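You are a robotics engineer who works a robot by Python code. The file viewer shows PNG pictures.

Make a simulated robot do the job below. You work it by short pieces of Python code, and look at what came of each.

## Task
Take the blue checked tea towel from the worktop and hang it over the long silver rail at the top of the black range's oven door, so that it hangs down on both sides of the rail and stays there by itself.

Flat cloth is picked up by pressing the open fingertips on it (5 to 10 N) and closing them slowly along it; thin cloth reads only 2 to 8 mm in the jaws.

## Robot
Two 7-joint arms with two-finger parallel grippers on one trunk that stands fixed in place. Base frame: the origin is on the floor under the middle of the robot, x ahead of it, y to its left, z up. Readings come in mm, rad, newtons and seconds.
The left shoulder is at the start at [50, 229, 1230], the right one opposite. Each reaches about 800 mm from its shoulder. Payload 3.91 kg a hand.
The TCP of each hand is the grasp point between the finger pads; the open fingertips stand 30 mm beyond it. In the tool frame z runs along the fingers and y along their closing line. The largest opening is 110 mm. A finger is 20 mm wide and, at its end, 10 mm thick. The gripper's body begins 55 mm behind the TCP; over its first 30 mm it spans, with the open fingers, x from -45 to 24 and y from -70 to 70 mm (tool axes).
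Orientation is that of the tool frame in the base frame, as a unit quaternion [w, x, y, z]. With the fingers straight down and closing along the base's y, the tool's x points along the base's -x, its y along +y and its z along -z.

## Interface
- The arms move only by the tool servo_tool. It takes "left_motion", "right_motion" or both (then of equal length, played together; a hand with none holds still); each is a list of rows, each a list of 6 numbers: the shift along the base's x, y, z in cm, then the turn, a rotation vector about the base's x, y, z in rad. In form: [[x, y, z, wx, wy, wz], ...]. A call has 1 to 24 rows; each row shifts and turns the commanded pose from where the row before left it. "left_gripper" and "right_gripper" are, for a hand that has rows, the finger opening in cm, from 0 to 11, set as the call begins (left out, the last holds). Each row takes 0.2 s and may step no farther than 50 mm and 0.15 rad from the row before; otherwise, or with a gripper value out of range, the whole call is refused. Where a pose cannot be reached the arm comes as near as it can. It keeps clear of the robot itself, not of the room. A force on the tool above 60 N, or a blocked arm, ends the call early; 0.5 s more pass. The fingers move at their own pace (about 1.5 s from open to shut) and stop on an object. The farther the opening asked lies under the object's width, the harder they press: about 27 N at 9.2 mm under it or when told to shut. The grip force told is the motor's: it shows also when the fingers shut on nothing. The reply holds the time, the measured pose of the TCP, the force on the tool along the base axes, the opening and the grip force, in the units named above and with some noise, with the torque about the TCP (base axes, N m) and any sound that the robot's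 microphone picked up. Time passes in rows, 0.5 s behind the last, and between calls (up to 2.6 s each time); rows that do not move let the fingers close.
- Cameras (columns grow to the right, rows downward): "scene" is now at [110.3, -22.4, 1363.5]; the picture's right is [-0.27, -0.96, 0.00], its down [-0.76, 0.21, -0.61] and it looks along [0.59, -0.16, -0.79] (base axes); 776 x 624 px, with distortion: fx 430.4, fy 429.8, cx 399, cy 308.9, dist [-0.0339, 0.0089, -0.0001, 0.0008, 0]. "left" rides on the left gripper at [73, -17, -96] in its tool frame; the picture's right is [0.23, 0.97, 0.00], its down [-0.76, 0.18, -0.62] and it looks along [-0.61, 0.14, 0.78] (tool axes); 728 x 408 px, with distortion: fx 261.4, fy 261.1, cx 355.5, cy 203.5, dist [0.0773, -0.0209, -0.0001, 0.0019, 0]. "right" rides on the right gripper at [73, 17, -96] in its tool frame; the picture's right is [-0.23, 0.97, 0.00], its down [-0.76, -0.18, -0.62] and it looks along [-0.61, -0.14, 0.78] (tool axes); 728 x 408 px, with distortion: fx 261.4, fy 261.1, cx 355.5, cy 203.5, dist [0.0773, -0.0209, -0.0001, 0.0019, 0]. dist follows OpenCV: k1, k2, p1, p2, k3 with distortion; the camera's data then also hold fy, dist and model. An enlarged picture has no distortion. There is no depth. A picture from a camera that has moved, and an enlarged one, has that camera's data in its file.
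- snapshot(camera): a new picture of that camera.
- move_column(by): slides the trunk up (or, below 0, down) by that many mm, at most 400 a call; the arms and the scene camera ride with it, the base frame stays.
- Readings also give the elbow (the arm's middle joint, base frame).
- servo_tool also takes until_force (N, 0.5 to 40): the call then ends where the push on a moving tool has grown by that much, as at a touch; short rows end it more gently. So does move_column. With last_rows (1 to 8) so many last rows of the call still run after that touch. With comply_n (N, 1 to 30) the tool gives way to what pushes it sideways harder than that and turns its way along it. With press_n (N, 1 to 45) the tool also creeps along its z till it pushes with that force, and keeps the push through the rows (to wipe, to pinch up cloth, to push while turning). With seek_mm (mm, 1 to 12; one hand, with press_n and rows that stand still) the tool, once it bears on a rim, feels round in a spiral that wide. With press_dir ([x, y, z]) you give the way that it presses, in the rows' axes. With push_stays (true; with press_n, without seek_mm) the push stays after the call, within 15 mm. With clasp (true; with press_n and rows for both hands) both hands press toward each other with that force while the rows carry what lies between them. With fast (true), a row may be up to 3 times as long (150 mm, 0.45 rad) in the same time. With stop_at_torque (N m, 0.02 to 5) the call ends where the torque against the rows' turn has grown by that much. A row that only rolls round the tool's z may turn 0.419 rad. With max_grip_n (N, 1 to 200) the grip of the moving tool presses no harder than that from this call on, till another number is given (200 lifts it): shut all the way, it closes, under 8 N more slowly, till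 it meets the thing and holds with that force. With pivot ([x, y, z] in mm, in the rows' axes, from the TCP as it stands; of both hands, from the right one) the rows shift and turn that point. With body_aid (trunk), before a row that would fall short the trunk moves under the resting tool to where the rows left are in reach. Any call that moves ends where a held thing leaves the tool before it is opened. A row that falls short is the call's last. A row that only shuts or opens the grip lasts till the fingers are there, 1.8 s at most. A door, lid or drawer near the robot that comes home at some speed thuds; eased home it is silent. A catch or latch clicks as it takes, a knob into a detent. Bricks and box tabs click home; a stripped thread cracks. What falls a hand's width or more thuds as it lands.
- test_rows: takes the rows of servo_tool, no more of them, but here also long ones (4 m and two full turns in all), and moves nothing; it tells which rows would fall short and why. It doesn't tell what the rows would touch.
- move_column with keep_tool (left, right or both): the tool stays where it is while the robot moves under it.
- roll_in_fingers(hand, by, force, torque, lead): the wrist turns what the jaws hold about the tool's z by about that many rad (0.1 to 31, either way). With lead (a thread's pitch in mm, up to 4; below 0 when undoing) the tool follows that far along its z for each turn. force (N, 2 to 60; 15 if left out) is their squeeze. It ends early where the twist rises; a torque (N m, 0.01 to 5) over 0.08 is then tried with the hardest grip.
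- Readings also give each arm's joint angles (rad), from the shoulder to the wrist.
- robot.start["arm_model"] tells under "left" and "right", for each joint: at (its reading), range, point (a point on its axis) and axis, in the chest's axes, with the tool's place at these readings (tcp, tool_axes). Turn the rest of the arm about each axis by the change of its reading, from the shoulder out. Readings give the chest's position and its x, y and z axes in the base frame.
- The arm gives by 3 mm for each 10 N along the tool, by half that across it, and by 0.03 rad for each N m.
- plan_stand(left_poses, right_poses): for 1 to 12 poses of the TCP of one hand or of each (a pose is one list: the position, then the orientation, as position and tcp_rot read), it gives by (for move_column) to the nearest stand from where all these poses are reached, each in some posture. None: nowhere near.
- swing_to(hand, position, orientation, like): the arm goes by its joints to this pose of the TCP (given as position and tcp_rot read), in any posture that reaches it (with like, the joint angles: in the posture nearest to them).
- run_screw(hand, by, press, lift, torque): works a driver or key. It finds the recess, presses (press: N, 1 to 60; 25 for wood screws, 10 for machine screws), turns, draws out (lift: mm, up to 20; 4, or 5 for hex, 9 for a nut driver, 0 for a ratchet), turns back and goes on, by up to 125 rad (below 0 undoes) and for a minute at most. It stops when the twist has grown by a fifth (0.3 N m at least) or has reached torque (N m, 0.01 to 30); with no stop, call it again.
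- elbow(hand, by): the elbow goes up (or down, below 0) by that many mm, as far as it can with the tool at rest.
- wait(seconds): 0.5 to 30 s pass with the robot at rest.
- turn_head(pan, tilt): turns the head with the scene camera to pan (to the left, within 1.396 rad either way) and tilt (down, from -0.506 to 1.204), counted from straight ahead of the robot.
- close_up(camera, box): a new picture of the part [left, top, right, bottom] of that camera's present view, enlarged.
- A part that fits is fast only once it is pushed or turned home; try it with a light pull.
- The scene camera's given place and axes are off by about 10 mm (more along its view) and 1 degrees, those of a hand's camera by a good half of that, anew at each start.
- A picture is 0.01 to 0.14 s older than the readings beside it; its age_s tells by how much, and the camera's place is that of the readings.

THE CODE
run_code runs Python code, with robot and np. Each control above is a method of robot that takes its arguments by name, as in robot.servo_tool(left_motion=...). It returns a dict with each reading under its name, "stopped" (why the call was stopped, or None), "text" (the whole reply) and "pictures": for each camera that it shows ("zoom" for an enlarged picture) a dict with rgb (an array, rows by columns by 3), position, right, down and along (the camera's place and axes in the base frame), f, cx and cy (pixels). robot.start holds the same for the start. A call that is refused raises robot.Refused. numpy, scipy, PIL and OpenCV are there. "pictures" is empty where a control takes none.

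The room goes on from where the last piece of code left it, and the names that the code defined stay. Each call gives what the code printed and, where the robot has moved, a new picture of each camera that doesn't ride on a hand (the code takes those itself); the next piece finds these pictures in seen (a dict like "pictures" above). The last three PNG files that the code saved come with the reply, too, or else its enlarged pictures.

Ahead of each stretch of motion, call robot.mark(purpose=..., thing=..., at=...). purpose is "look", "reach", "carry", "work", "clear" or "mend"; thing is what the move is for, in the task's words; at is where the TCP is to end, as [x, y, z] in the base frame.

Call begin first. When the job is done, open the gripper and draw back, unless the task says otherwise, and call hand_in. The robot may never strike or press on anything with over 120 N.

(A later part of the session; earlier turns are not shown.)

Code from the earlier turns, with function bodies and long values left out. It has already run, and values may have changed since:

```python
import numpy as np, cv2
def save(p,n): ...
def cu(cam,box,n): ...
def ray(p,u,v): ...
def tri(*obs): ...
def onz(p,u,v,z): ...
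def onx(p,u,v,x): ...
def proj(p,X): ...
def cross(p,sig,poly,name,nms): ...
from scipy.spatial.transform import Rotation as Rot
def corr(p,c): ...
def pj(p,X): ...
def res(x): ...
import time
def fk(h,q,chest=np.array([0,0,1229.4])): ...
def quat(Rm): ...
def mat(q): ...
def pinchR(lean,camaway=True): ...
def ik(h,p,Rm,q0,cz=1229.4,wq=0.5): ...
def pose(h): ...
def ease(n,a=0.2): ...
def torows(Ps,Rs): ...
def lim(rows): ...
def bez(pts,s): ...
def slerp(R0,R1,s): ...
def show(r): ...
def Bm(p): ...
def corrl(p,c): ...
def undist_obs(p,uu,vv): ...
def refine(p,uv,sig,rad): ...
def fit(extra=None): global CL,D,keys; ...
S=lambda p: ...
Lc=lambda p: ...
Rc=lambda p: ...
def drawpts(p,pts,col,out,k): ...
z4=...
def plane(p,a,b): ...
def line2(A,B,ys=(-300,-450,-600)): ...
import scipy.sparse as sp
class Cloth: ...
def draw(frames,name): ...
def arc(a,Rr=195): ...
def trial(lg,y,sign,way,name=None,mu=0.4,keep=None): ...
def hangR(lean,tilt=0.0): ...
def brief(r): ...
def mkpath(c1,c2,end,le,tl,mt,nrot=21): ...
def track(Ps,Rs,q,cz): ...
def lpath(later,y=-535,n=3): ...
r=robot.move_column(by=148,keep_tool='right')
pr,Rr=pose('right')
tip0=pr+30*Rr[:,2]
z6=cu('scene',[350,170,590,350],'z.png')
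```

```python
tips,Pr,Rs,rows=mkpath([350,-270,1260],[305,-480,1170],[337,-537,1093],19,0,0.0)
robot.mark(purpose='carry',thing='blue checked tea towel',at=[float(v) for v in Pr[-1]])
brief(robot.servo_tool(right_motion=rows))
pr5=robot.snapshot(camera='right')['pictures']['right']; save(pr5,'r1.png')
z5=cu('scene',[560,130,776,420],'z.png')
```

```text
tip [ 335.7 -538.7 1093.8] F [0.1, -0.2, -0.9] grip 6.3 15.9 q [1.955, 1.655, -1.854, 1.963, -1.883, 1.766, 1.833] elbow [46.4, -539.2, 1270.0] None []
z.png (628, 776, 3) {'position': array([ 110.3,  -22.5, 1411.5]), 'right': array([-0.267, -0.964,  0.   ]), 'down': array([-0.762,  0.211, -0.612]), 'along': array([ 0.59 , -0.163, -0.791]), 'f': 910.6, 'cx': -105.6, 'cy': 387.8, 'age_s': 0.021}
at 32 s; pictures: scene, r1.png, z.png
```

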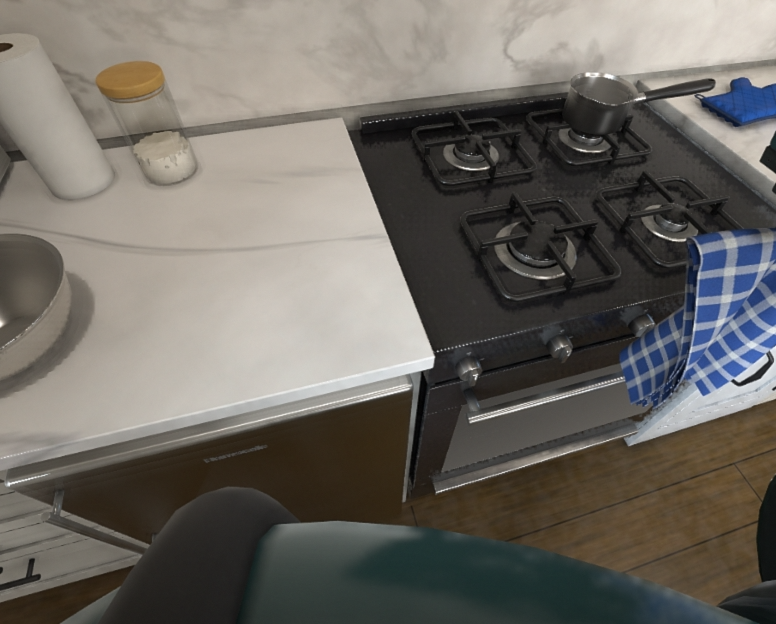

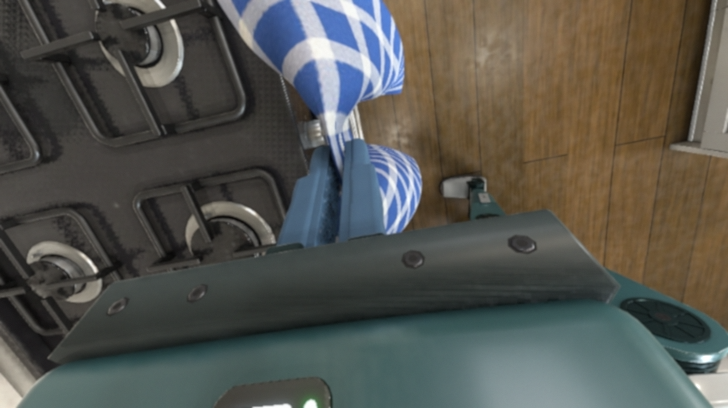

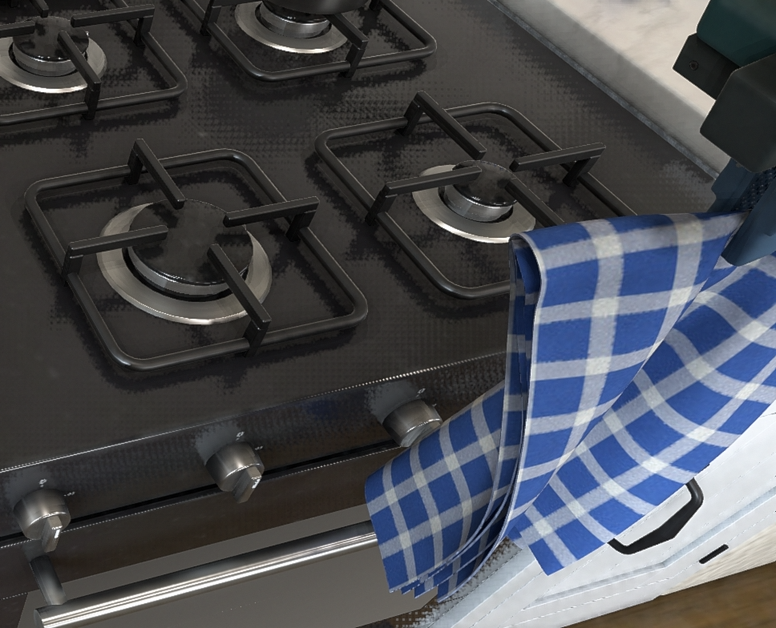

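```python
def gotip(pts,n,le=None,tl=None,a=0.35,run=True,**kw):
    pr,Rr=pose('right'); t0_=pr+30*Rr[:,2]; s=ease(n,a)
    tips=bez([t0_]+pts,s); Rs=slerp(Rr,Rr if le is None else hangR(np.radians(le),np.radians(tl)),s)
    Pr=tips-30*Rs[:,:,2]; rows=torows(Pr,Rs); t=robot.test_rows(right_motion=rows)['text']; print(lim(rows),t)
    if run and 'every row' in t:
        robot.mark(purpose=kw.pop('purpose','carry'),thing='blue checked tea towel',at=[float(v) for v in Pr[-1]])
        brief(robot.servo_tool(right_motion=rows,**kw))
gotip([[398,-538,1092]],8)
z6r=cu('right',[200,0,480,240],'z3.png')
z6=cu('scene',[560,200,776,420],'z.png')
```

```text
(np.float64(12.0), np.float64(0.0)) every row is in reach
tip [ 400.6 -536.4 1090. ] F [0.5, -0.1, -0.9] grip 6.3 15.3 q [2.007, 1.442, -1.988, 1.749, -1.833, 1.667, 1.847] elbow [105.3, -533.0, 1296.2] None []
z3.png (409, 728, 3) {'position': array([ 382.1, -563.9, 1232.6]), 'right': array([-0.975,  0.21 , -0.077]), 'down': array([0.172, 0.924, 0.342]), 'along': array([ 0.143,  0.32 , -0.936]), 'f': 458.7, 'cx': 390.4, 'cy': 344.6, 'age_s': 0.021}
z.png (628, 776, 3) {'position': array([ 110.3,  -22.5, 1412.7]), 'right': array([-0.267, -0.964,  0.   ]), 'down': array([-0.762,  0.211, -0.612]), 'along': array([ 0.59 , -0.163, -0.791]), 'f': 1201.7, 'cx': -375.0, 'cy': 310.9, 'age_s': 0.026}
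at 35 s; pictures: scene, z3.png, z.png
```

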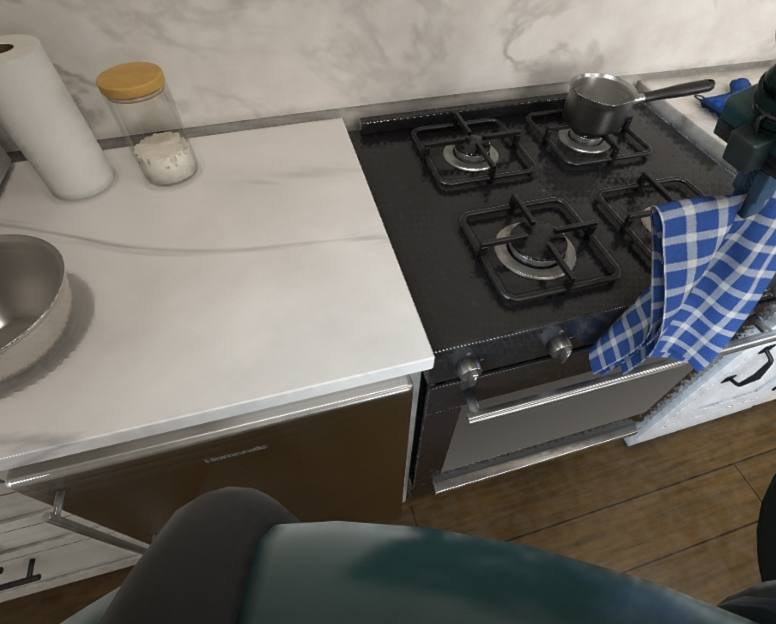

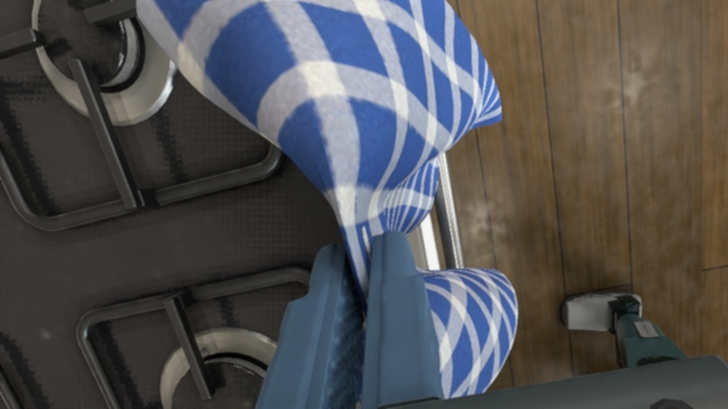

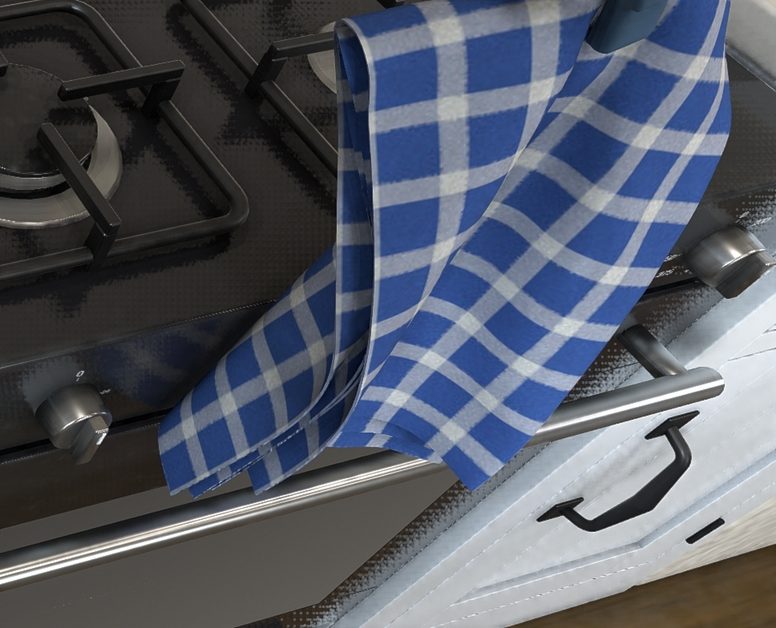

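```python
print([onz(S(z6),*uv,z_) for uv,z_ in (((170,495),766),((195,498),775),((257,495),815),((470,490),775),((380,448),785),((160,430),778))], onz(Rc(z6r),502,120,778))
gotip([[450,-538,1089]],7)
z7r=cu('right',[200,0,480,240],'z3.png')
z7=cu('scene',[560,200,776,420],'z.png')
```

```text
[array([ 377. , -455.6,  766. ]), array([ 367.7, -463.1,  775. ]), array([ 344.9, -470.6,  815. ]), array([ 328.6, -628.2,  775. ]), array([ 364.5, -585. ,  785. ]), array([ 414.5, -466.2,  778. ])] [ 305.2 -588.8  778. ]
(np.float64(10.7), np.float64(0.0)) every row is in reach
tip [ 449.8 -540.  1091.3] F [0.0, 0.3, -2.0] grip 6.3 15.2 q [1.939, 1.278, -1.974, 1.545, -1.787, 1.6, 1.812] elbow [151.6, -518.9, 1312.5] None []
z3.png (409, 728, 3) {'position': array([ 430.9, -566.8, 1234.2]), 'right': array([-0.975,  0.21 , -0.079]), 'down': array([0.171, 0.924, 0.342]), 'along': array([ 0.144,  0.32 , -0.937]), 'f': 458.7, 'cx': 390.4, 'cy': 344.6, 'age_s': 0.03}
z.png (628, 776, 3) {'position': array([ 110.3,  -22.5, 1412.7]), 'right': array([-0.267, -0.964,  0.   ]), 'down': array([-0.762,  0.211, -0.612]), 'along': array([ 0.59 , -0.163, -0.791]), 'f': 1201.7, 'cx': -375.0, 'cy': 310.9, 'age_s': 0.034}
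at 38 s; pictures: scene, z3.png, z.png
```

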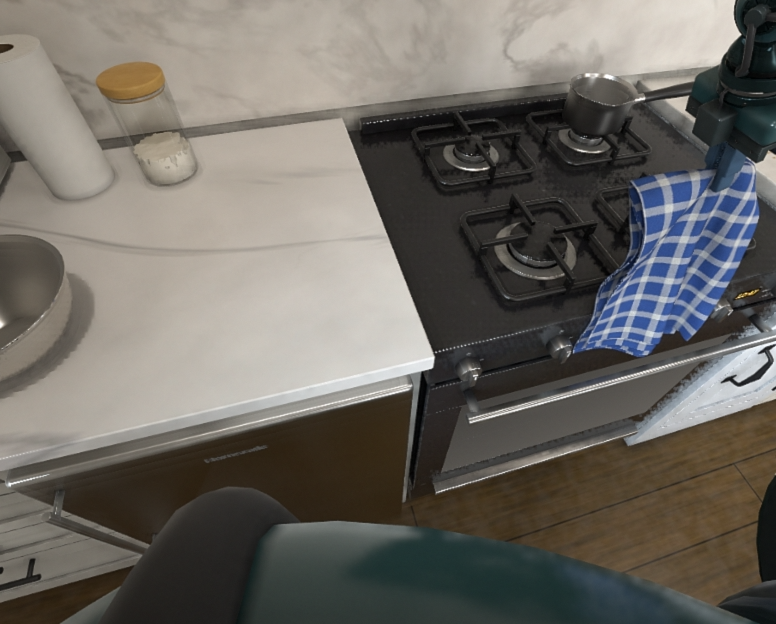

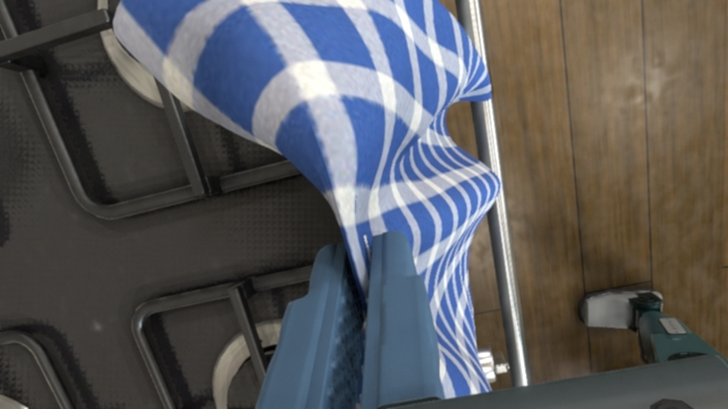

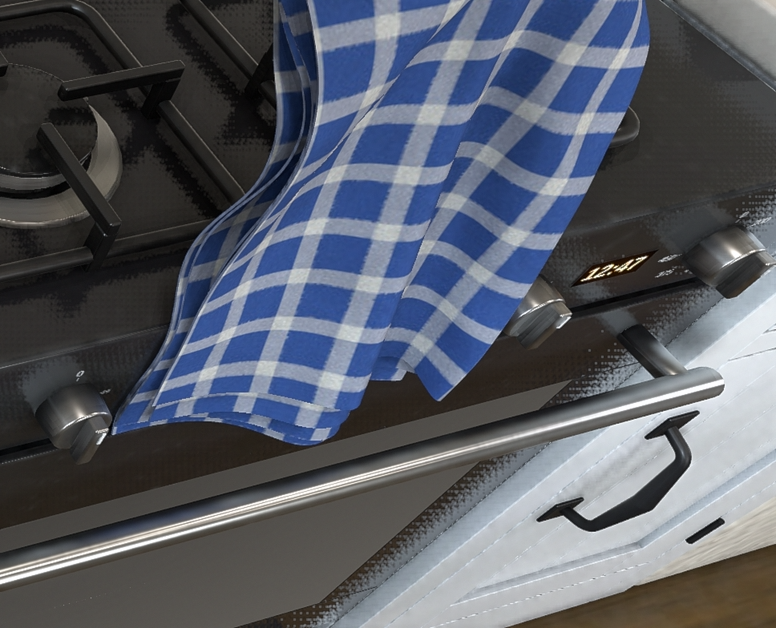

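```python
z7r2=cu('right',[400,30,540,230],'z3.png')
z72=cu('scene',[565,290,725,380],'z.png')
print('right corner',tri((S(z7),441,400),(Rc(z7r),491,98)))
for uv in [(335,410),(350,408)]: print('front bulge',tri((S(z7),*uv),(Rc(z7r),501,187)))
print('back bulge',tri((S(z7),320,443),(Rc(z7r),497,187)))
print('rail at',[onz(Rc(z7r),*uv,742) for uv in [(481,100),(496,210),(517,360)]])
```

```text
z3.png (409, 728, 3) {'position': array([ 430.9, -566.9, 1234.2]), 'right': array([-0.975,  0.21 , -0.079]), 'down': array([0.171, 0.924, 0.342]), 'along': array([ 0.144,  0.32 , -0.937]), 'f': 547.9, 'cx': 132.2, 'cy': 353.1, 'age_s': 0.031}
z.png (628, 776, 3) {'position': array([ 110.3,  -22.5, 1412.7]), 'right': array([-0.267, -0.964,  0.   ]), 'down': array([-0.762,  0.211, -0.612]), 'along': array([ 0.59 , -0.163, -0.791]), 'f': 2029.2, 'cx': -785.9, 'cy': 188.8, 'age_s': 0.034}
right corner (array([ 367.8, -606.4,  824.3]), [0.4, 0.4])
front bulge (array([ 372.9, -537.7,  830.4]), [3.6, 3.6])
front bulge (array([ 371.3, -539.5,  836.9]), [0.8, 0.8])
back bulge (array([ 370. , -538.3,  801.3]), [0.8, 0.8])
rail at [array([ 365.6, -616.1,  742. ]), array([ 366. , -513.7,  742. ]), array([ 366.2, -345.7,  742. ])]
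at 38 s; pictures: z3.png, z.png
```

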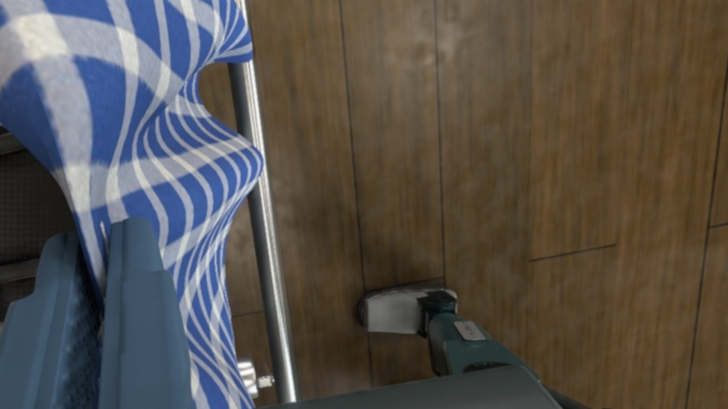

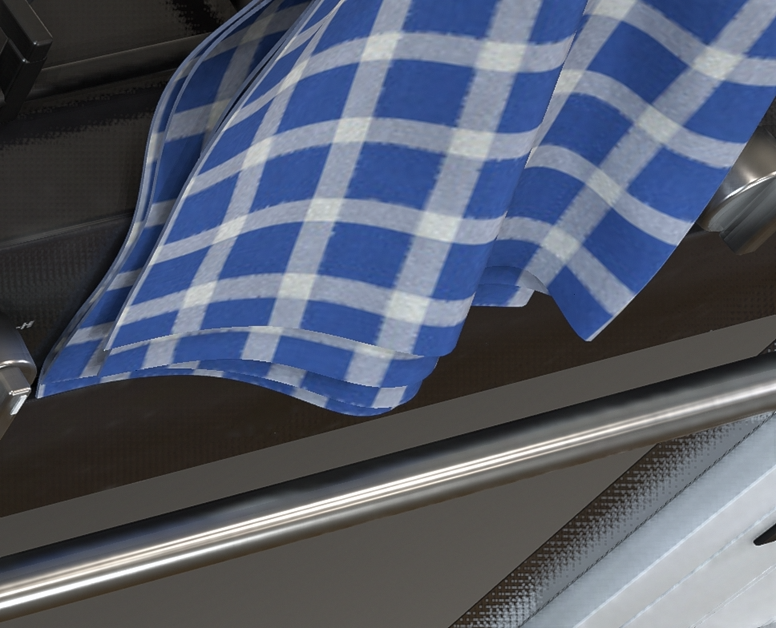

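```python
import copy
t0=time.time(); cand={}; frs=[]
for lg,y,roll,mu in ((16,-538,0.04,0.4),(17,-530,0.0,0.4),(17,-538,0.08,0.4),(15,-530,0.0,0.6),(17,-538,0.12,0.6),(14,-538,0.05,0.4)):
    c=Cloth(lg=lg,mu=mu); c.obst=False; A=[336,y,1085,0.0,roll]; c.init(A[:3],-1)
    for i in range(40): c.step(c.tg(A[:3],*A[3:]),dt=0.06,damp=5)
    c.obst=True
    for Bq,n in (([400,y,1085,0,roll],30),([450,y,1085,0,roll],25)):
        c.go(A,Bq,n); c.go(Bq,Bq,10); A=Bq; hem=c.x[c.I[-1]]; print(lg,y,roll,mu,Bq[0],'x',hem[::2,0].round(),'y',hem[[0,9,18],1].round())
    cand[(lg,y,roll,mu)]=(c,A); frs.append((c.x.copy(),c.I))
draw(frs,'a.png'); print(time.time()-t0)
```

```text
16 -538 0.04 0.4 400 x [394. 381. 373. 380. 400. 418. 420. 400. 379. 360.] y [-603. -520. -499.]
16 -538 0.04 0.4 450 x [408. 397. 385. 377. 388. 406. 418. 412. 389. 369.] y [-606. -514. -472.]
17 -530 0.0 0.4 400 x [388. 377. 371. 380. 400. 417. 420. 408. 384. 361.] y [-607. -522. -469.]
17 -530 0.0 0.4 450 x [408. 396. 383. 375. 382. 399. 412. 417. 419. 419.] y [-613. -520. -420.]
17 -538 0.08 0.4 400 x [377. 374. 376. 391. 411. 420. 413. 390. 372. 358.] y [-596. -508. -510.]
17 -538 0.08 0.4 450 x [402. 390. 379. 379. 394. 411. 415. 396. 380. 372.] y [-595. -505. -498.]
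15 -530 0.0 0.6 400 x [343. 353. 364. 375. 391. 412. 420. 411. 388. 364.] y [-614. -527. -473.]
15 -530 0.0 0.6 450 x [392. 380. 371. 369. 379. 398. 413. 418. 418. 418.] y [-621. -526. -429.]
17 -538 0.12 0.6 400 x [378. 375. 378. 392. 412. 420. 413. 390. 371. 355.] y [-594. -505. -497.]
17 -538 0.12 0.6 450 x [397. 385. 376. 382. 399. 413. 415. 394. 379. 374.] y [-591. -501. -499.]
14 -538 0.05 0.4 400 x [397. 383. 374. 381. 401. 419. 417. 395. 378. 365.] y [-600. -518. -519.]
14 -538 0.05 0.4 450 x [408. 397. 385. 378. 390. 408. 416. 396. 386. 382.] y [-603. -513. -519.]
16.694904804229736
at 38 s; pictures: a.png
```

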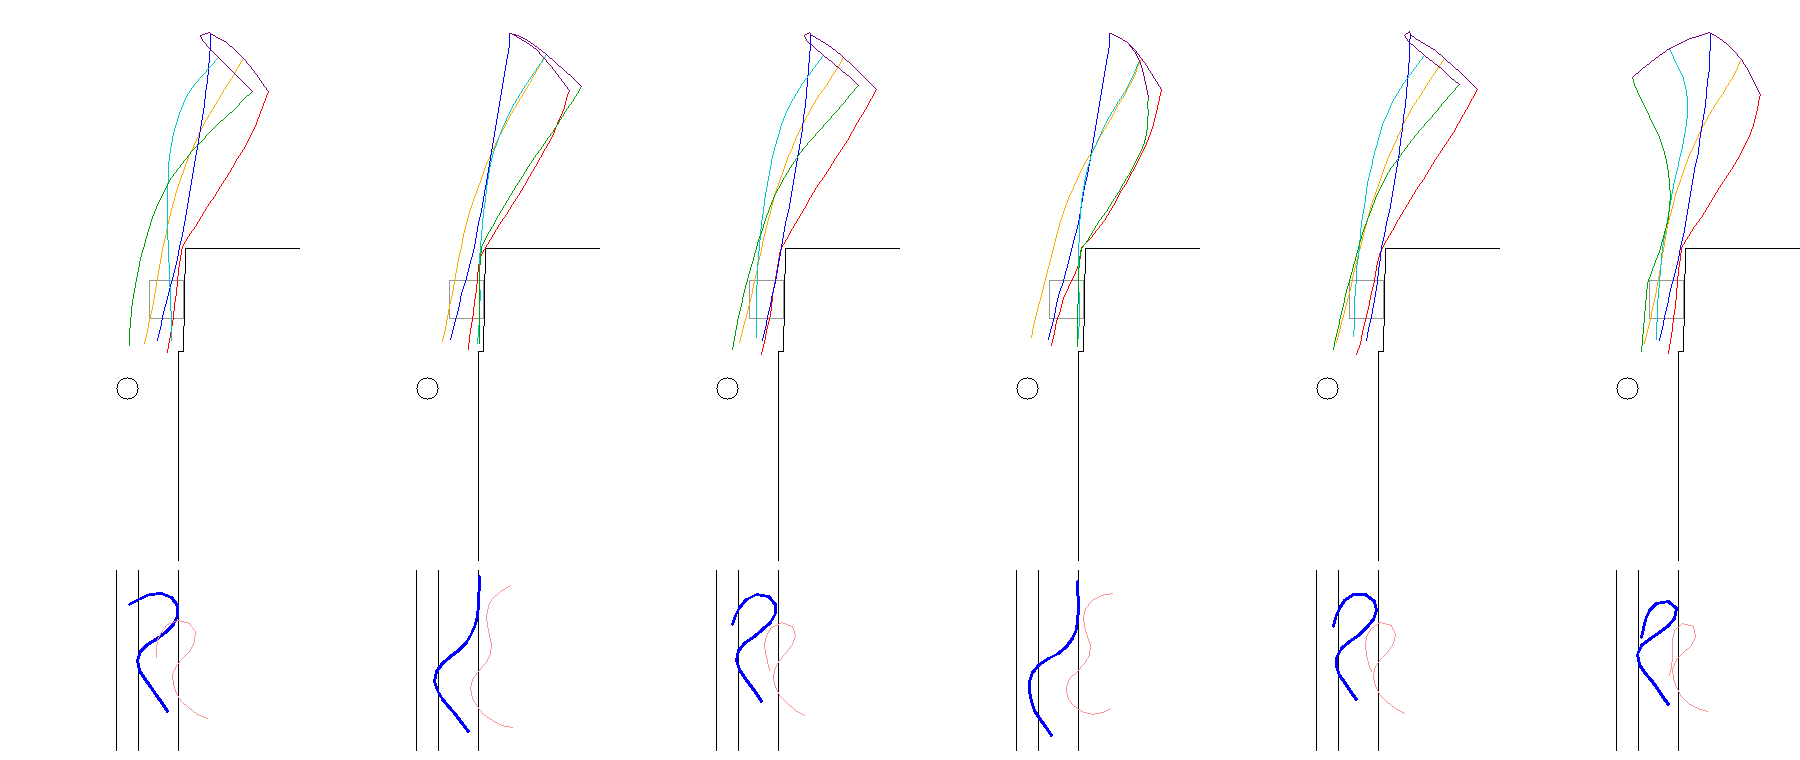

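```python
def evalway(c0,A0,way):
    c=copy.deepcopy(c0); A=list(A0); rec={}; rowsv=(22,24,26)
    for Bq in way:
        Bq=[Bq[0],A0[1]+Bq[1],Bq[2],Bq[3],A0[4]]; n=int(max(10,np.linalg.norm(np.subtract(Bq,A)[:3])/3.5,abs(Bq[3]-A[3])/0.03))
        for t in list(ease(n,0.25)[1:])+[1]*4:
            cc=np.array(A)*(1-t)+np.array(Bq)*t; c.step(c.tg(cc[:3],*cc[3:]),its=6)
            for r_ in rowsv:
                for j in range(c.nu):
                    p=c.x[c.I[r_,j]]
                    if p[2]<760 and (r_,j) not in rec: rec[(r_,j)]=p[0]
        A=Bq
    return [round(min([v for k,v in rec.items() if k[0]==r_]+[999])) for r_ in rowsv],c
base=[]
for lg,y,roll,mu in ((17,-548,-0.01,0.4),(15,-543,0.0,0.6),(20,-543,0,0.5)):
    c=Cloth(lg=lg,mu=mu); c.obst=False; A=[336,y,1085,0.0,roll]; c.init(A[:3],-1)
    for i in range(40): c.step(c.tg(A[:3],*A[3:]),dt=0.06,damp=5)
    c.obst=True
    for Bq,n in (([400,y,1085,0,roll],30),([450,y,1085,0,roll],25)): c.go(A,Bq,n); c.go(Bq,Bq,6); A=Bq
    print(c.x[c.I[-1]][::2,0].round()); base.append((c,A))
WAYS={'down450':[(450,0,990,0)],'down430':[(430,0,990,0)],'down405':[(405,0,990,0)],
'back500':[(500,0,1068,0),(435,0,1050,0),(425,0,990,0)],
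'back570':[(570,0,1020,0),(490,0,955,0)],
'side+78':[(480,78,1075,0),(430,78,1060,0),(420,78,990,0)],
'side-78':[(480,-78,1075,0),(430,-78,1060,0),(420,-78,990,0)]}
t0=time.time()
for k,wy in WAYS.items(): print(k,[evalway(c,A,wy)[0] for c,A in base],round(time.time()-t0))
```

```text
[419. 417. 414. 404. 389. 375. 373. 379. 387. 395.]
[418. 415. 409. 396. 381. 381. 396. 409. 415. 418.]
[413. 408. 401. 389. 379. 379. 389. 401. 408. 413.]
down450 [[380, 360, 369], [410, 372, 369], [999, 337, 369]] 3
down430 [[380, 380, 369], [380, 379, 371], [380, 380, 370]] 6
down405 [[381, 380, 370], [381, 380, 373], [381, 380, 372]] 10
back500 [[353, 341, 369], [380, 380, 378], [380, 380, 371]] 17
back570 [[999, 999, 999], [999, 999, 999], [999, 999, 999]] 30
side+78 [[379, 379, 377], [346, 348, 359], [390, 351, 361]] 42
side-78 [[379, 379, 372], [346, 348, 359], [390, 351, 361]] 54
at 38 s; pictures: none, as the robot has not moved
```

```python
class Cloth2(Cloth):
    def sdf(s,x):
        o=Cloth.sdf(s,x); return o[:2]+o[3:]
def norail(c): c=copy.deepcopy(c); c.__class__=Cloth2; return c
WAYS={'450':[(450,0,990,0)],'430':[(430,0,990,0)],'415':[(415,0,990,0)],'400':[(400,0,990,0)],'385':[(385,0,990,0)],
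'425,415':[(425,0,1060,0),(415,0,990,0)],'425,400':[(425,0,1060,0),(400,0,990,0)],'415,400':[(415,0,1060,0),(400,0,990,0)],
'425,410 tilt':[(425,0,1060,0.3),(410,0,990,0.3)],'410,395 tilt':[(410,0,1060,0.4),(395,0,990,0.4)],
'480,425,410':[(480,0,1078,0),(425,0,1060,0),(410,0,990,0)]}
t0=time.time()
for k,wy in WAYS.items(): print(k,[evalway(norail(c),A,wy)[0] for c,A in base],round(time.time()-t0))
```

```text
450 [[369, 371, 369], [367, 368, 369], [369, 370, 369]] 6
430 [[372, 372, 369], [371, 371, 371], [372, 371, 370]] 14
415 [[374, 374, 369], [375, 373, 372], [374, 372, 371]] 19
400 [[374, 375, 370], [378, 376, 374], [376, 374, 372]] 26
385 [[368, 375, 370], [376, 378, 375], [369, 375, 373]] 33
425,415 [[373, 373, 371], [377, 377, 377], [373, 373, 374]] 38
425,400 [[372, 373, 371], [379, 378, 377], [376, 374, 374]] 43
415,400 [[367, 368, 365], [378, 377, 371], [374, 370, 364]] 47
425,410 tilt [[371, 371, 369], [378, 378, 377], [374, 372, 372]] 52
410,395 tilt [[357, 357, 358], [379, 379, 380], [378, 376, 375]] 56
480,425,410 [[373, 373, 372], [378, 377, 377], [378, 378, 377]] 62
at 38 s; pictures: none, as the robot has not moved
```

```python
gotip([[492,-541,1072]],7)
z8r=cu('right',[300,0,620,300],'z3.png')
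z8=cu('scene',[560,200,776,420],'z.png')
```

```text
(np.float64(10.0), np.float64(0.0)) every row is in reach
tip [ 490.6 -541.9 1070.5] F [-0.6, 0.6, -0.7] grip 6.3 15.3 q [1.845, 1.14, -1.969, 1.349, -1.754, 1.511, 1.775] elbow [192.3, -500.4, 1307.6] None []
z3.png (409, 728, 3) {'position': array([ 473.9, -569.4, 1212.7]), 'right': array([-0.974,  0.21 , -0.079]), 'down': array([0.172, 0.924, 0.342]), 'along': array([ 0.145,  0.32 , -0.936]), 'f': 366.4, 'cx': 231.9, 'cy': 274.8, 'age_s': 0.016}
z.png (628, 776, 3) {'position': array([ 110.3,  -22.5, 1412.7]), 'right': array([-0.267, -0.964, -0.   ]), 'down': array([-0.762,  0.211, -0.612]), 'along': array([ 0.59 , -0.163, -0.791]), 'f': 1201.7, 'cx': -375.0, 'cy': 310.9, 'age_s': 0.019}
at 40 s; pictures: scene, z3.png, z.png
```

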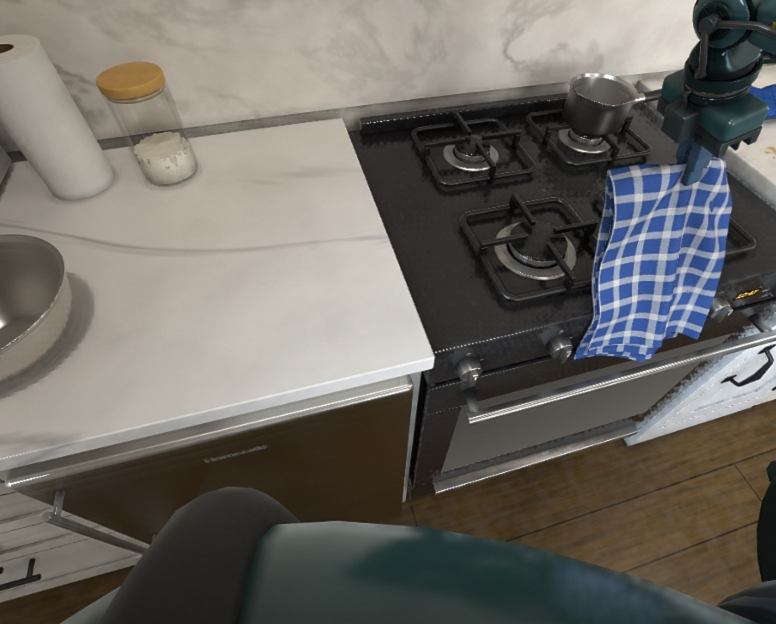

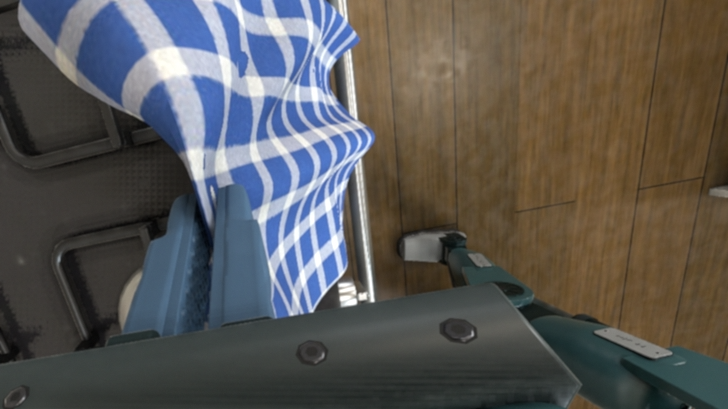

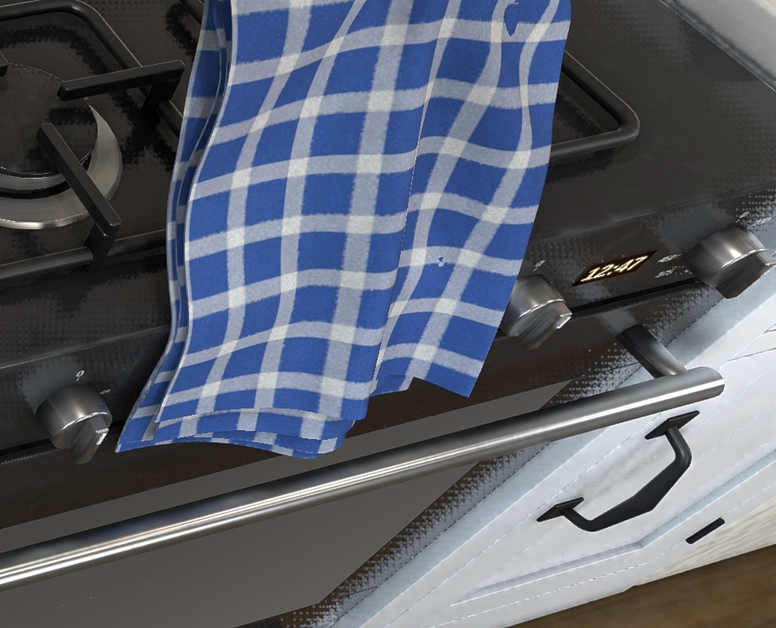

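```python
z8r2=cu('right',[430,0,560,290],'z3.png')
z82=cu('scene',[565,280,725,380],'z.png')
print('right corner',tri((S(z8),470,397),(Rc(z8r),359,40)))
for uv in [(345,418),(362,418)]: print('front bulge',tri((S(z8),*uv),(Rc(z8r),374,136)))
print('left corner L1',tri((S(z8),155,423),(Rc(z8r),347,265)))
print('valley',tri((S(z8),415,377),(Rc(z8r),329,80)))
print('left corner L4', onx(S(z8),116,450,412), 'back bulge',onx(S(z8),310,457,370))
```

```text
z3.png (409, 728, 3) {'position': array([ 473.9, -569.4, 1212.7]), 'right': array([-0.974,  0.21 , -0.079]), 'down': array([0.172, 0.924, 0.342]), 'along': array([ 0.145,  0.32 , -0.936]), 'f': 380.4, 'cx': 213.0, 'cy': 284.4, 'age_s': 0.017}
z.png (628, 776, 3) {'position': array([ 110.3,  -22.5, 1412.7]), 'right': array([-0.267, -0.964, -0.   ]), 'down': array([-0.762,  0.211, -0.612]), 'along': array([ 0.59 , -0.163, -0.791]), 'f': 2029.2, 'cx': -785.9, 'cy': 212.7, 'age_s': 0.019}
right corner (array([ 367.4, -628.1,  820.2]), [0.5, 0.5])
front bulge (array([ 367.6, -541.6,  829. ]), [3.7, 3.7])
front bulge (array([ 365.7, -544. ,  833.8]), [0.1, 0.1])
left corner L1 (array([ 399.4, -423.9,  834. ]), [6.4, 6.4])
valley (array([ 393.1, -605.1,  817.2]), [5.2, 5.2])
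left corner L4 [ 412.  -436.8  770.8] back bulge [ 370.  -538.9  785.6]
at 40 s; pictures: z3.png, z.png
```

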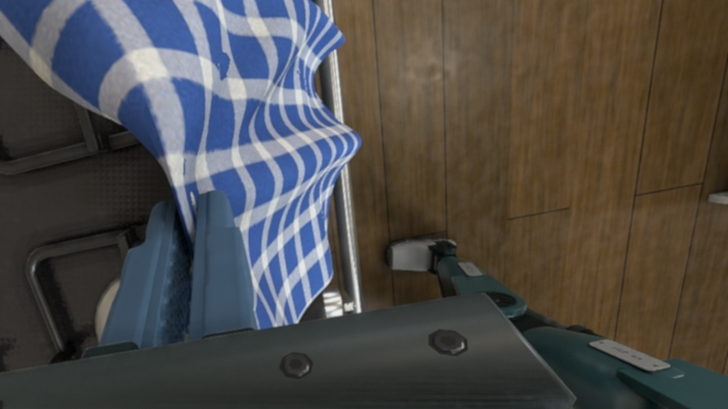

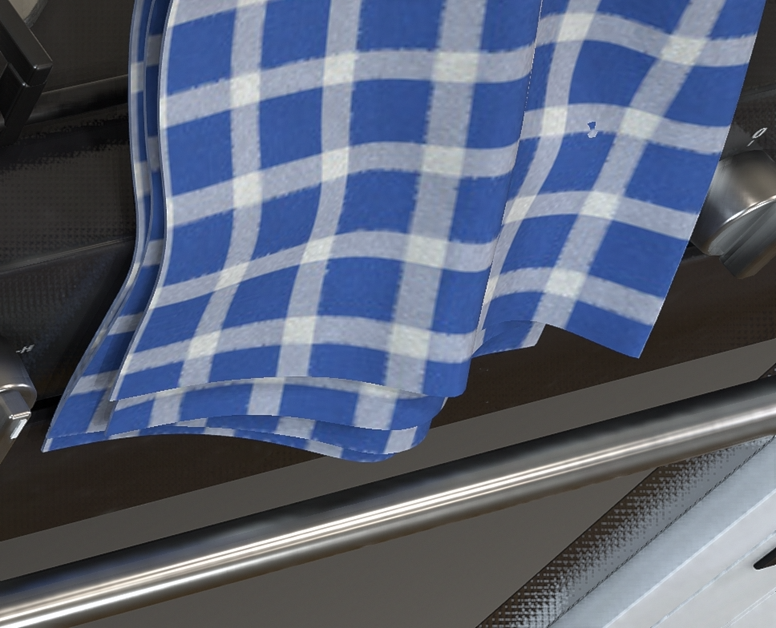

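```python
print('state1 right corner',tri((S(z6),470,490),(Rc(z6r),502,120)))
class Front(Cloth):
    rail=False
    def __init__(s,lg,ke,kt,mu,off,shear,uo):
        Cloth.__init__(s,lg=lg,Ln=276,mu=mu,shear=shear); s.off=off; I=s.I; h=s.h; B=9810*lg**3
        def op(idx,co):
            n=idx[0].size; return sp.csr_matrix((np.concatenate([np.full(n,c) for c in co]),(np.tile(np.arange(n),len(co)),np.concatenate([i.ravel() for i in idx]))),shape=(n,s.n))
        De=op([I[:-2,0],I[1:-1,0],I[2:,0]],[1,-2,1]); Dt=op([I[:2,:-2],I[:2,1:-1],I[:2,2:]],[1,-2,1])
        s.Q=(s.Q+B/h**2*(ke*De.T@De+kt*Dt.T@Dt)).tocsr(); s.m[I[:2].ravel()]*=2.0
        Q3=sp.kron(s.Q,sp.eye(3)).tocoo(); k=Q3.row>=Q3.col
        s.Qb=np.zeros((s.bw+1,3*s.n)); np.add.at(s.Qb,(Q3.row[k]-Q3.col[k],Q3.col[k]),Q3.data[k])
        s.uv=s.uv-[uo*12,0]; s.pin=np.nonzero((np.abs(s.uv[:,0])<=12.1)&(s.uv[:,1]<=12.1))[0]
    def sdf(s,x):
        o=Cloth.sdf(s,x); r=[(d-s.off,n) for d,n in o[:2]+o[3:]]
        return r+([o[2]] if s.rail else [])
    def tg(s,tip,tilt=0,roll=0,yaw=0):
        Rm=Rot.from_rotvec([0,0,yaw]).as_matrix()@Rot.from_rotvec([0,-tilt,0]).as_matrix()@Rot.from_rotvec([roll,0,0]).as_matrix(); uv=s.uv[s.pin]
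        return np.array(tip)+np.stack([0*uv[:,0],uv[:,0],12-uv[:,1]],1)@Rm.T
STATES=[(336,-538,1094),(400,-536,1090),(450,-540,1091),(490,-542,1070)]
def runp(p):
    lg,ke,kt,mu,off,shear,tilt,roll,yaw,uo=p
    c=Front(lg,ke,kt,mu,off,shear,int(round(uo))); c.obst=False; A=[*STATES[0],tilt,roll,yaw]; c.init(A[:3],-1)
    for i in range(22): c.step(c.tg(A[:3],*A[3:]),dt=0.08,damp=5,its=5)
    c.obst=True; H=[c.x[c.I[-1]].copy()]
    for st in STATES[1:]:
        Bq=[*st,tilt,roll,yaw]
        for t in list(ease(14,0.25)[1:])+[1]*5:
            cc=np.array(A)*(1-t)+np.array(Bq)*t; c.step(c.tg(cc[:3],*cc[3:]),dt=0.06,its=5)
        A=Bq; H.append(c.x[c.I[-1]].copy())
    def near(h,pt): return np.linalg.norm(h[:,:2]-pt,axis=1).min()
    e=[np.linalg.norm(H[0][-1,:2]-[285,-467])*.6,np.linalg.norm(H[0][0,:2]-[270,-597])*.6,
       np.linalg.norm(H[1][-1,:2]-[347,-469]),np.linalg.norm(H[1][0,:2]-[322,-585]),
       np.linalg.norm(H[2][0,:2]-[368,-606])*1.5,near(H[2],[372,-540])*2,np.linalg.norm(H[2][-1,:2]-[402,-435]),near(H[2],[400,-580]),
       np.linalg.norm(H[3][0,:2]-[367,-628])*1.5,near(H[3],[367,-544])*2,np.linalg.norm(H[3][-1,:2]-[398,-435]),near(H[3],[392,-595])]
    return float(np.sqrt(np.mean(np.square(e)))),c,A,H
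rng=np.random.default_rng(0); lo=np.array([13,0,0,0.3,1,0.02,-0.3,-0.12,-0.35,-1.49]); hi=np.array([24,12,6,0.9,6,0.2,0.6,0.12,0.35,0.49])
RES=[]; t0=time.time()
while time.time()-t0<100:
    p=lo+rng.random(10)*(hi-lo)
    try: e,c,A,H=runp(p); RES.append((e,p))
    except Exception as ex: pass
RES.sort(key=lambda t:t[0]); print(len(RES))
for e,p in RES[:6]: print(round(e,1),p.round(2))
```

```text
state1 right corner (array([ 312.8, -585.5,  820.8]), [1.2, 1.2])
50
26.4 [13.13  8.56  4.3   0.69  4.06  0.03 -0.08  0.02 -0.07  0.47]
28.5 [18.54  9.04  5.48  0.59  5.32  0.15 -0.04  0.06  0.05 -1.3 ]
31.9 [23.2  11.62  0.09  0.82  5.91  0.19 -0.17  0.11  0.27  0.14]
33.0 [18.28  2.79  4.81  0.85  2.33  0.12  0.1   0.1  -0.32 -0.04]
33.7 [22.86  7.    0.24  0.73  3.85  0.17  0.18  0.08  0.35 -0.8 ]
35.7 [17.55  7.37  4.16  0.65  4.66  0.11  0.12 -0.05 -0.19 -0.11]
at 40 s; pictures: none, as the robot has not moved
```

```python
def evolve(T,sig,top=6):
    t0=time.time()
    while time.time()-t0<T:
        RES.sort(key=lambda t:t[0]); a=RES[rng.integers(top)][1]; b=RES[rng.integers(top)][1]; m=rng.random(10)<0.25
        p=np.clip(np.where(m,b,a)+sig*(hi-lo)*rng.standard_normal(10),lo,hi)
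        try: RES.append((runp(p)[0],p))
        except Exception: pass
    RES.sort(key=lambda t:t[0]); print(len(RES))
    for e,p in RES[:6]: print(round(e,1),p.round(2))
lo[6]=-0.6; hi[1]=20; hi[2]=10; hi[9]=1.49; hi[4]=8
evolve(170,0.13)
```

```text
136
25.6 [13.    7.08  6.17  0.64  4.38  0.09  0.08  0.05 -0.18  0.71]
26.1 [13.35 12.88  1.31  0.84  4.37  0.07 -0.03  0.03  0.02  1.11]
26.4 [15.5   6.66  8.64  0.7   5.52  0.09  0.12  0.09 -0.14  1.02]
26.4 [13.13  8.56  4.3   0.69  4.06  0.03 -0.08  0.02 -0.07  0.47]
28.1 [13.22 10.38  3.98  0.75  4.95  0.07  0.05 -0.02  0.05 -0.28]
28.5 [18.54  9.04  5.48  0.59  5.32  0.15 -0.04  0.06  0.05 -1.3 ]
at 40 s; pictures: none, as the robot has not moved
```

```python
evolve(160,0.08,5)
FITS=[]
for e,p in RES[:5]:
    e,c,A,H=runp(p); FITS.append((c,A,p))
    if len(FITS)<=2:
        for h in H: print(h[::2,0].round(),h[[0,9,18],1].round(),h[[0,9,18],2].round())
draw([(c.x,c.I) for c,A,p in FITS],'a.png')
```

```text
205
23.4 [13.    5.3   6.54  0.63  5.31  0.1   0.05  0.05 -0.16  0.95]
24.0 [14.78 12.28  2.2   0.63  4.23  0.12  0.1   0.04 -0.11  1.25]
24.9 [14.98 13.17  2.59  0.62  4.45  0.11  0.04  0.02 -0.13  1.16]
25.2 [14.07  5.71  5.56  0.65  4.94  0.11  0.12  0.03 -0.13  0.23]
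25.6 [13.    7.08  6.17  0.64  4.38  0.09  0.08  0.05 -0.18  0.71]
26.1 [13.35 12.88  1.31  0.84  4.37  0.07 -0.03  0.03  0.02  1.11]
[292. 315. 338. 361. 383. 390. 374. 351. 328. 304.] [-555. -547. -509.] [810. 834. 819.]
[344. 365. 386. 398. 384. 382. 397. 404. 387. 363.] [-573. -544. -474.] [810. 832. 820.]
[366. 389. 407. 400. 385. 382. 395. 403. 406. 408.] [-608. -546. -444.] [823. 841. 830.]
[399. 398. 394. 388. 379. 379. 388. 394. 401. 410.] [-645. -543. -441.] [815. 834. 824.]
[297. 319. 342. 365. 386. 393. 379. 356. 333. 309.] [-553. -547. -512.] [810. 835. 818.]
[343. 365. 388. 396. 384. 385. 401. 408. 393. 370.] [-582. -542. -468.] [811. 832. 820.]
[373. 395. 407. 400. 386. 385. 397. 405. 407. 405.] [-623. -544. -443.] [824. 841. 831.]
[394. 393. 391. 386. 379. 380. 387. 393. 397. 400.] [-647. -542. -437.] [817. 834. 826.]
at 40 s; pictures: a.png
```

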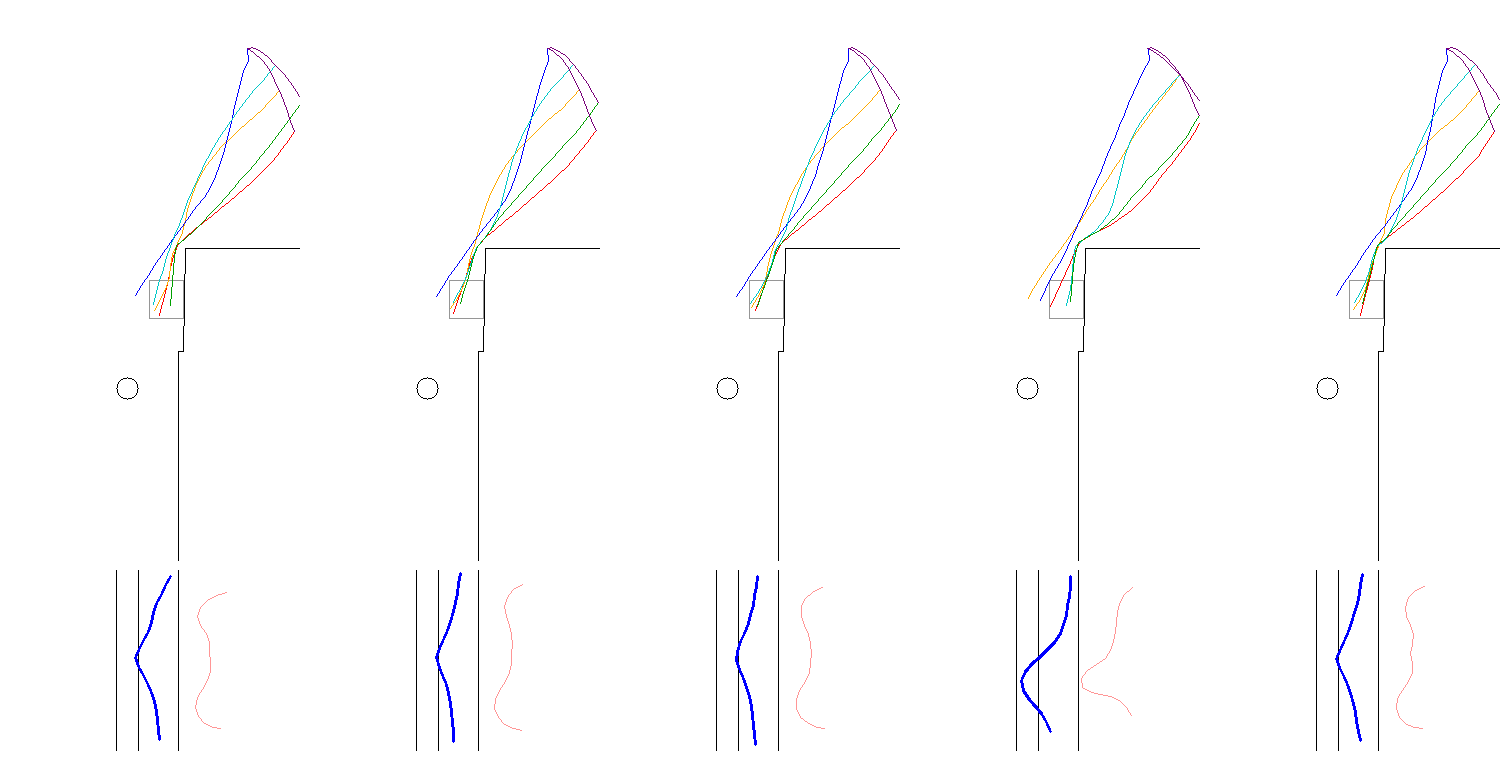

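```python
for e,p in RES[5:30]:
    if p[0]>16 and len(FITS)<7: e,c,A,H=runp(p); FITS.append((c,A,p))
def ev2(c0,A0,way):
    c=copy.deepcopy(c0); A=list(A0); rec={}
    for x,dy,z,tl,ro,yw in way:
        Bq=[x,A0[1]+dy,z,A0[3]+tl,A0[4]+ro,A0[5]+yw]; n=int(max(8,np.linalg.norm(np.subtract(Bq,A)[:3])/4.5))
        for t in list(ease(n,0.25)[1:])+[1]*2:
            cc=np.array(A)*(1-t)+np.array(Bq)*t; c.step(c.tg(cc[:3],*cc[3:]),dt=0.06,its=5)
            for j in range(c.nu):
                p=c.x[c.I[-1,j]]
                if p[2]<760 and j not in rec: rec[j]=p[0]
        A=Bq
    v=np.array([rec.get(j,999) for j in range(c.nu)]); return '%d/%d/%d'%(v[:3].min(),v[3:-3].min(),v[-3:].min())
WAYS={'450':[(450,0,985,0,0,0)],'420':[(420,0,985,0,0,0)],
'440,420':[(440,0,1060,0,0,0),(420,0,985,0,0,0)],'440,400':[(440,0,1060,0,0,0),(400,0,985,0,0,0)],
'420,400':[(420,0,1050,0,0,0),(400,0,985,0,0,0)],
'440,410 yaw+':[(440,0,1060,0,0,.3),(410,0,985,0,0,.3)],'440,410 tilt-':[(440,0,1060,-.4,0,0),(410,0,985,-.4,0,0)],'440,410 tilt+':[(440,0,1060,.4,0,0),(410,0,985,.4,0,0)],
'440,410 left':[(440,20,1060,0,0,0),(410,20,985,0,0,0)],'440,410 right':[(440,-25,1060,0,0,0),(410,-25,985,0,0,0)]}
t0=time.time()
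for k,wy in WAYS.items(): print(k,[ev2(c,A,wy) for c,A,p in FITS],round(time.time()-t0))
```

```text
450 ['389/349/394', '387/356/402', '386/354/394', '384/366/403', '390/351/395', '385/354/394', '382/354/405'] 4
420 ['391/356/399', '392/359/398', '392/359/399', '388/360/407', '393/358/401', '388/360/402', '381/359/407'] 8
440,420 ['392/358/400', '397/365/409', '400/365/409', '399/364/409', '395/360/404', '391/364/408', '390/363/408'] 14
440,400 ['393/368/407', '395/365/409', '398/365/409', '399/366/408', '394/368/408', '392/368/408', '388/363/408'] 20
420,400 ['403/366/408', '387/359/410', '385/357/410', '386/360/407', '397/364/410', '393/371/405', '380/357/408'] 26
440,410 yaw+ ['396/361/397', '396/365/410', '398/365/409', '397/365/407', '396/361/399', '405/363/402', '394/363/408'] 31
440,410 tilt- ['397/363/402', '398/367/409', '399/367/409', '398/366/409', '398/365/403', '389/363/408', '389/364/408'] 36
440,410 tilt+ ['393/357/404', '394/363/409', '392/366/410', '399/365/407', '398/362/409', '390/363/408', '390/364/408'] 42
440,410 left ['386/365/409', '398/366/407', '401/366/408', '389/367/406', '390/366/410', '380/364/408', '382/365/408'] 48
440,410 right ['403/364/406', '404/365/406', '405/365/403', '403/363/407', '404/365/408', '408/363/395', '400/363/405'] 55
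at 40 s; pictures: none, as the robot has not moved
```

```python
def look(tag):
    global zr,zs,zs_
    zr=cu('right',[330,20,520,280],'z3.png'); zs=cu('scene',[565,270,745,410],'z.png'); globals()['zr_'+tag]=zr; globals()['zs_'+tag]=zs
gotip([[432,-543,1070]],8); look('9')
```

```text
(np.float64(11.2), np.float64(0.0)) every row is in reach
tip [ 432.6 -540.6 1070.4] F [-0.3, 0.9, -0.4] grip 6.3 15.2 q [1.89, 1.337, -1.955, 1.613, -1.824, 1.576, 1.838] elbow [139.8, -525.7, 1299.8] None []
z3.png (409, 728, 3) {'position': array([ 415.2, -568.6, 1212.1]), 'right': array([-0.974,  0.21 , -0.079]), 'down': array([0.172, 0.924, 0.342]), 'along': array([ 0.145,  0.319, -0.936]), 'f': 420.3, 'cx': 256.1, 'cy': 286.2, 'age_s': 0.036}
z.png (628, 776, 3) {'position': array([ 110.4,  -22.5, 1412.7]), 'right': array([-0.267, -0.964,  0.   ]), 'down': array([-0.762,  0.211, -0.612]), 'along': array([ 0.59 , -0.163, -0.791]), 'f': 1798.7, 'cx': -696.6, 'cy': 181.2, 'age_s': 0.038}
at 42 s; pictures: scene, z3.png, z.png
```

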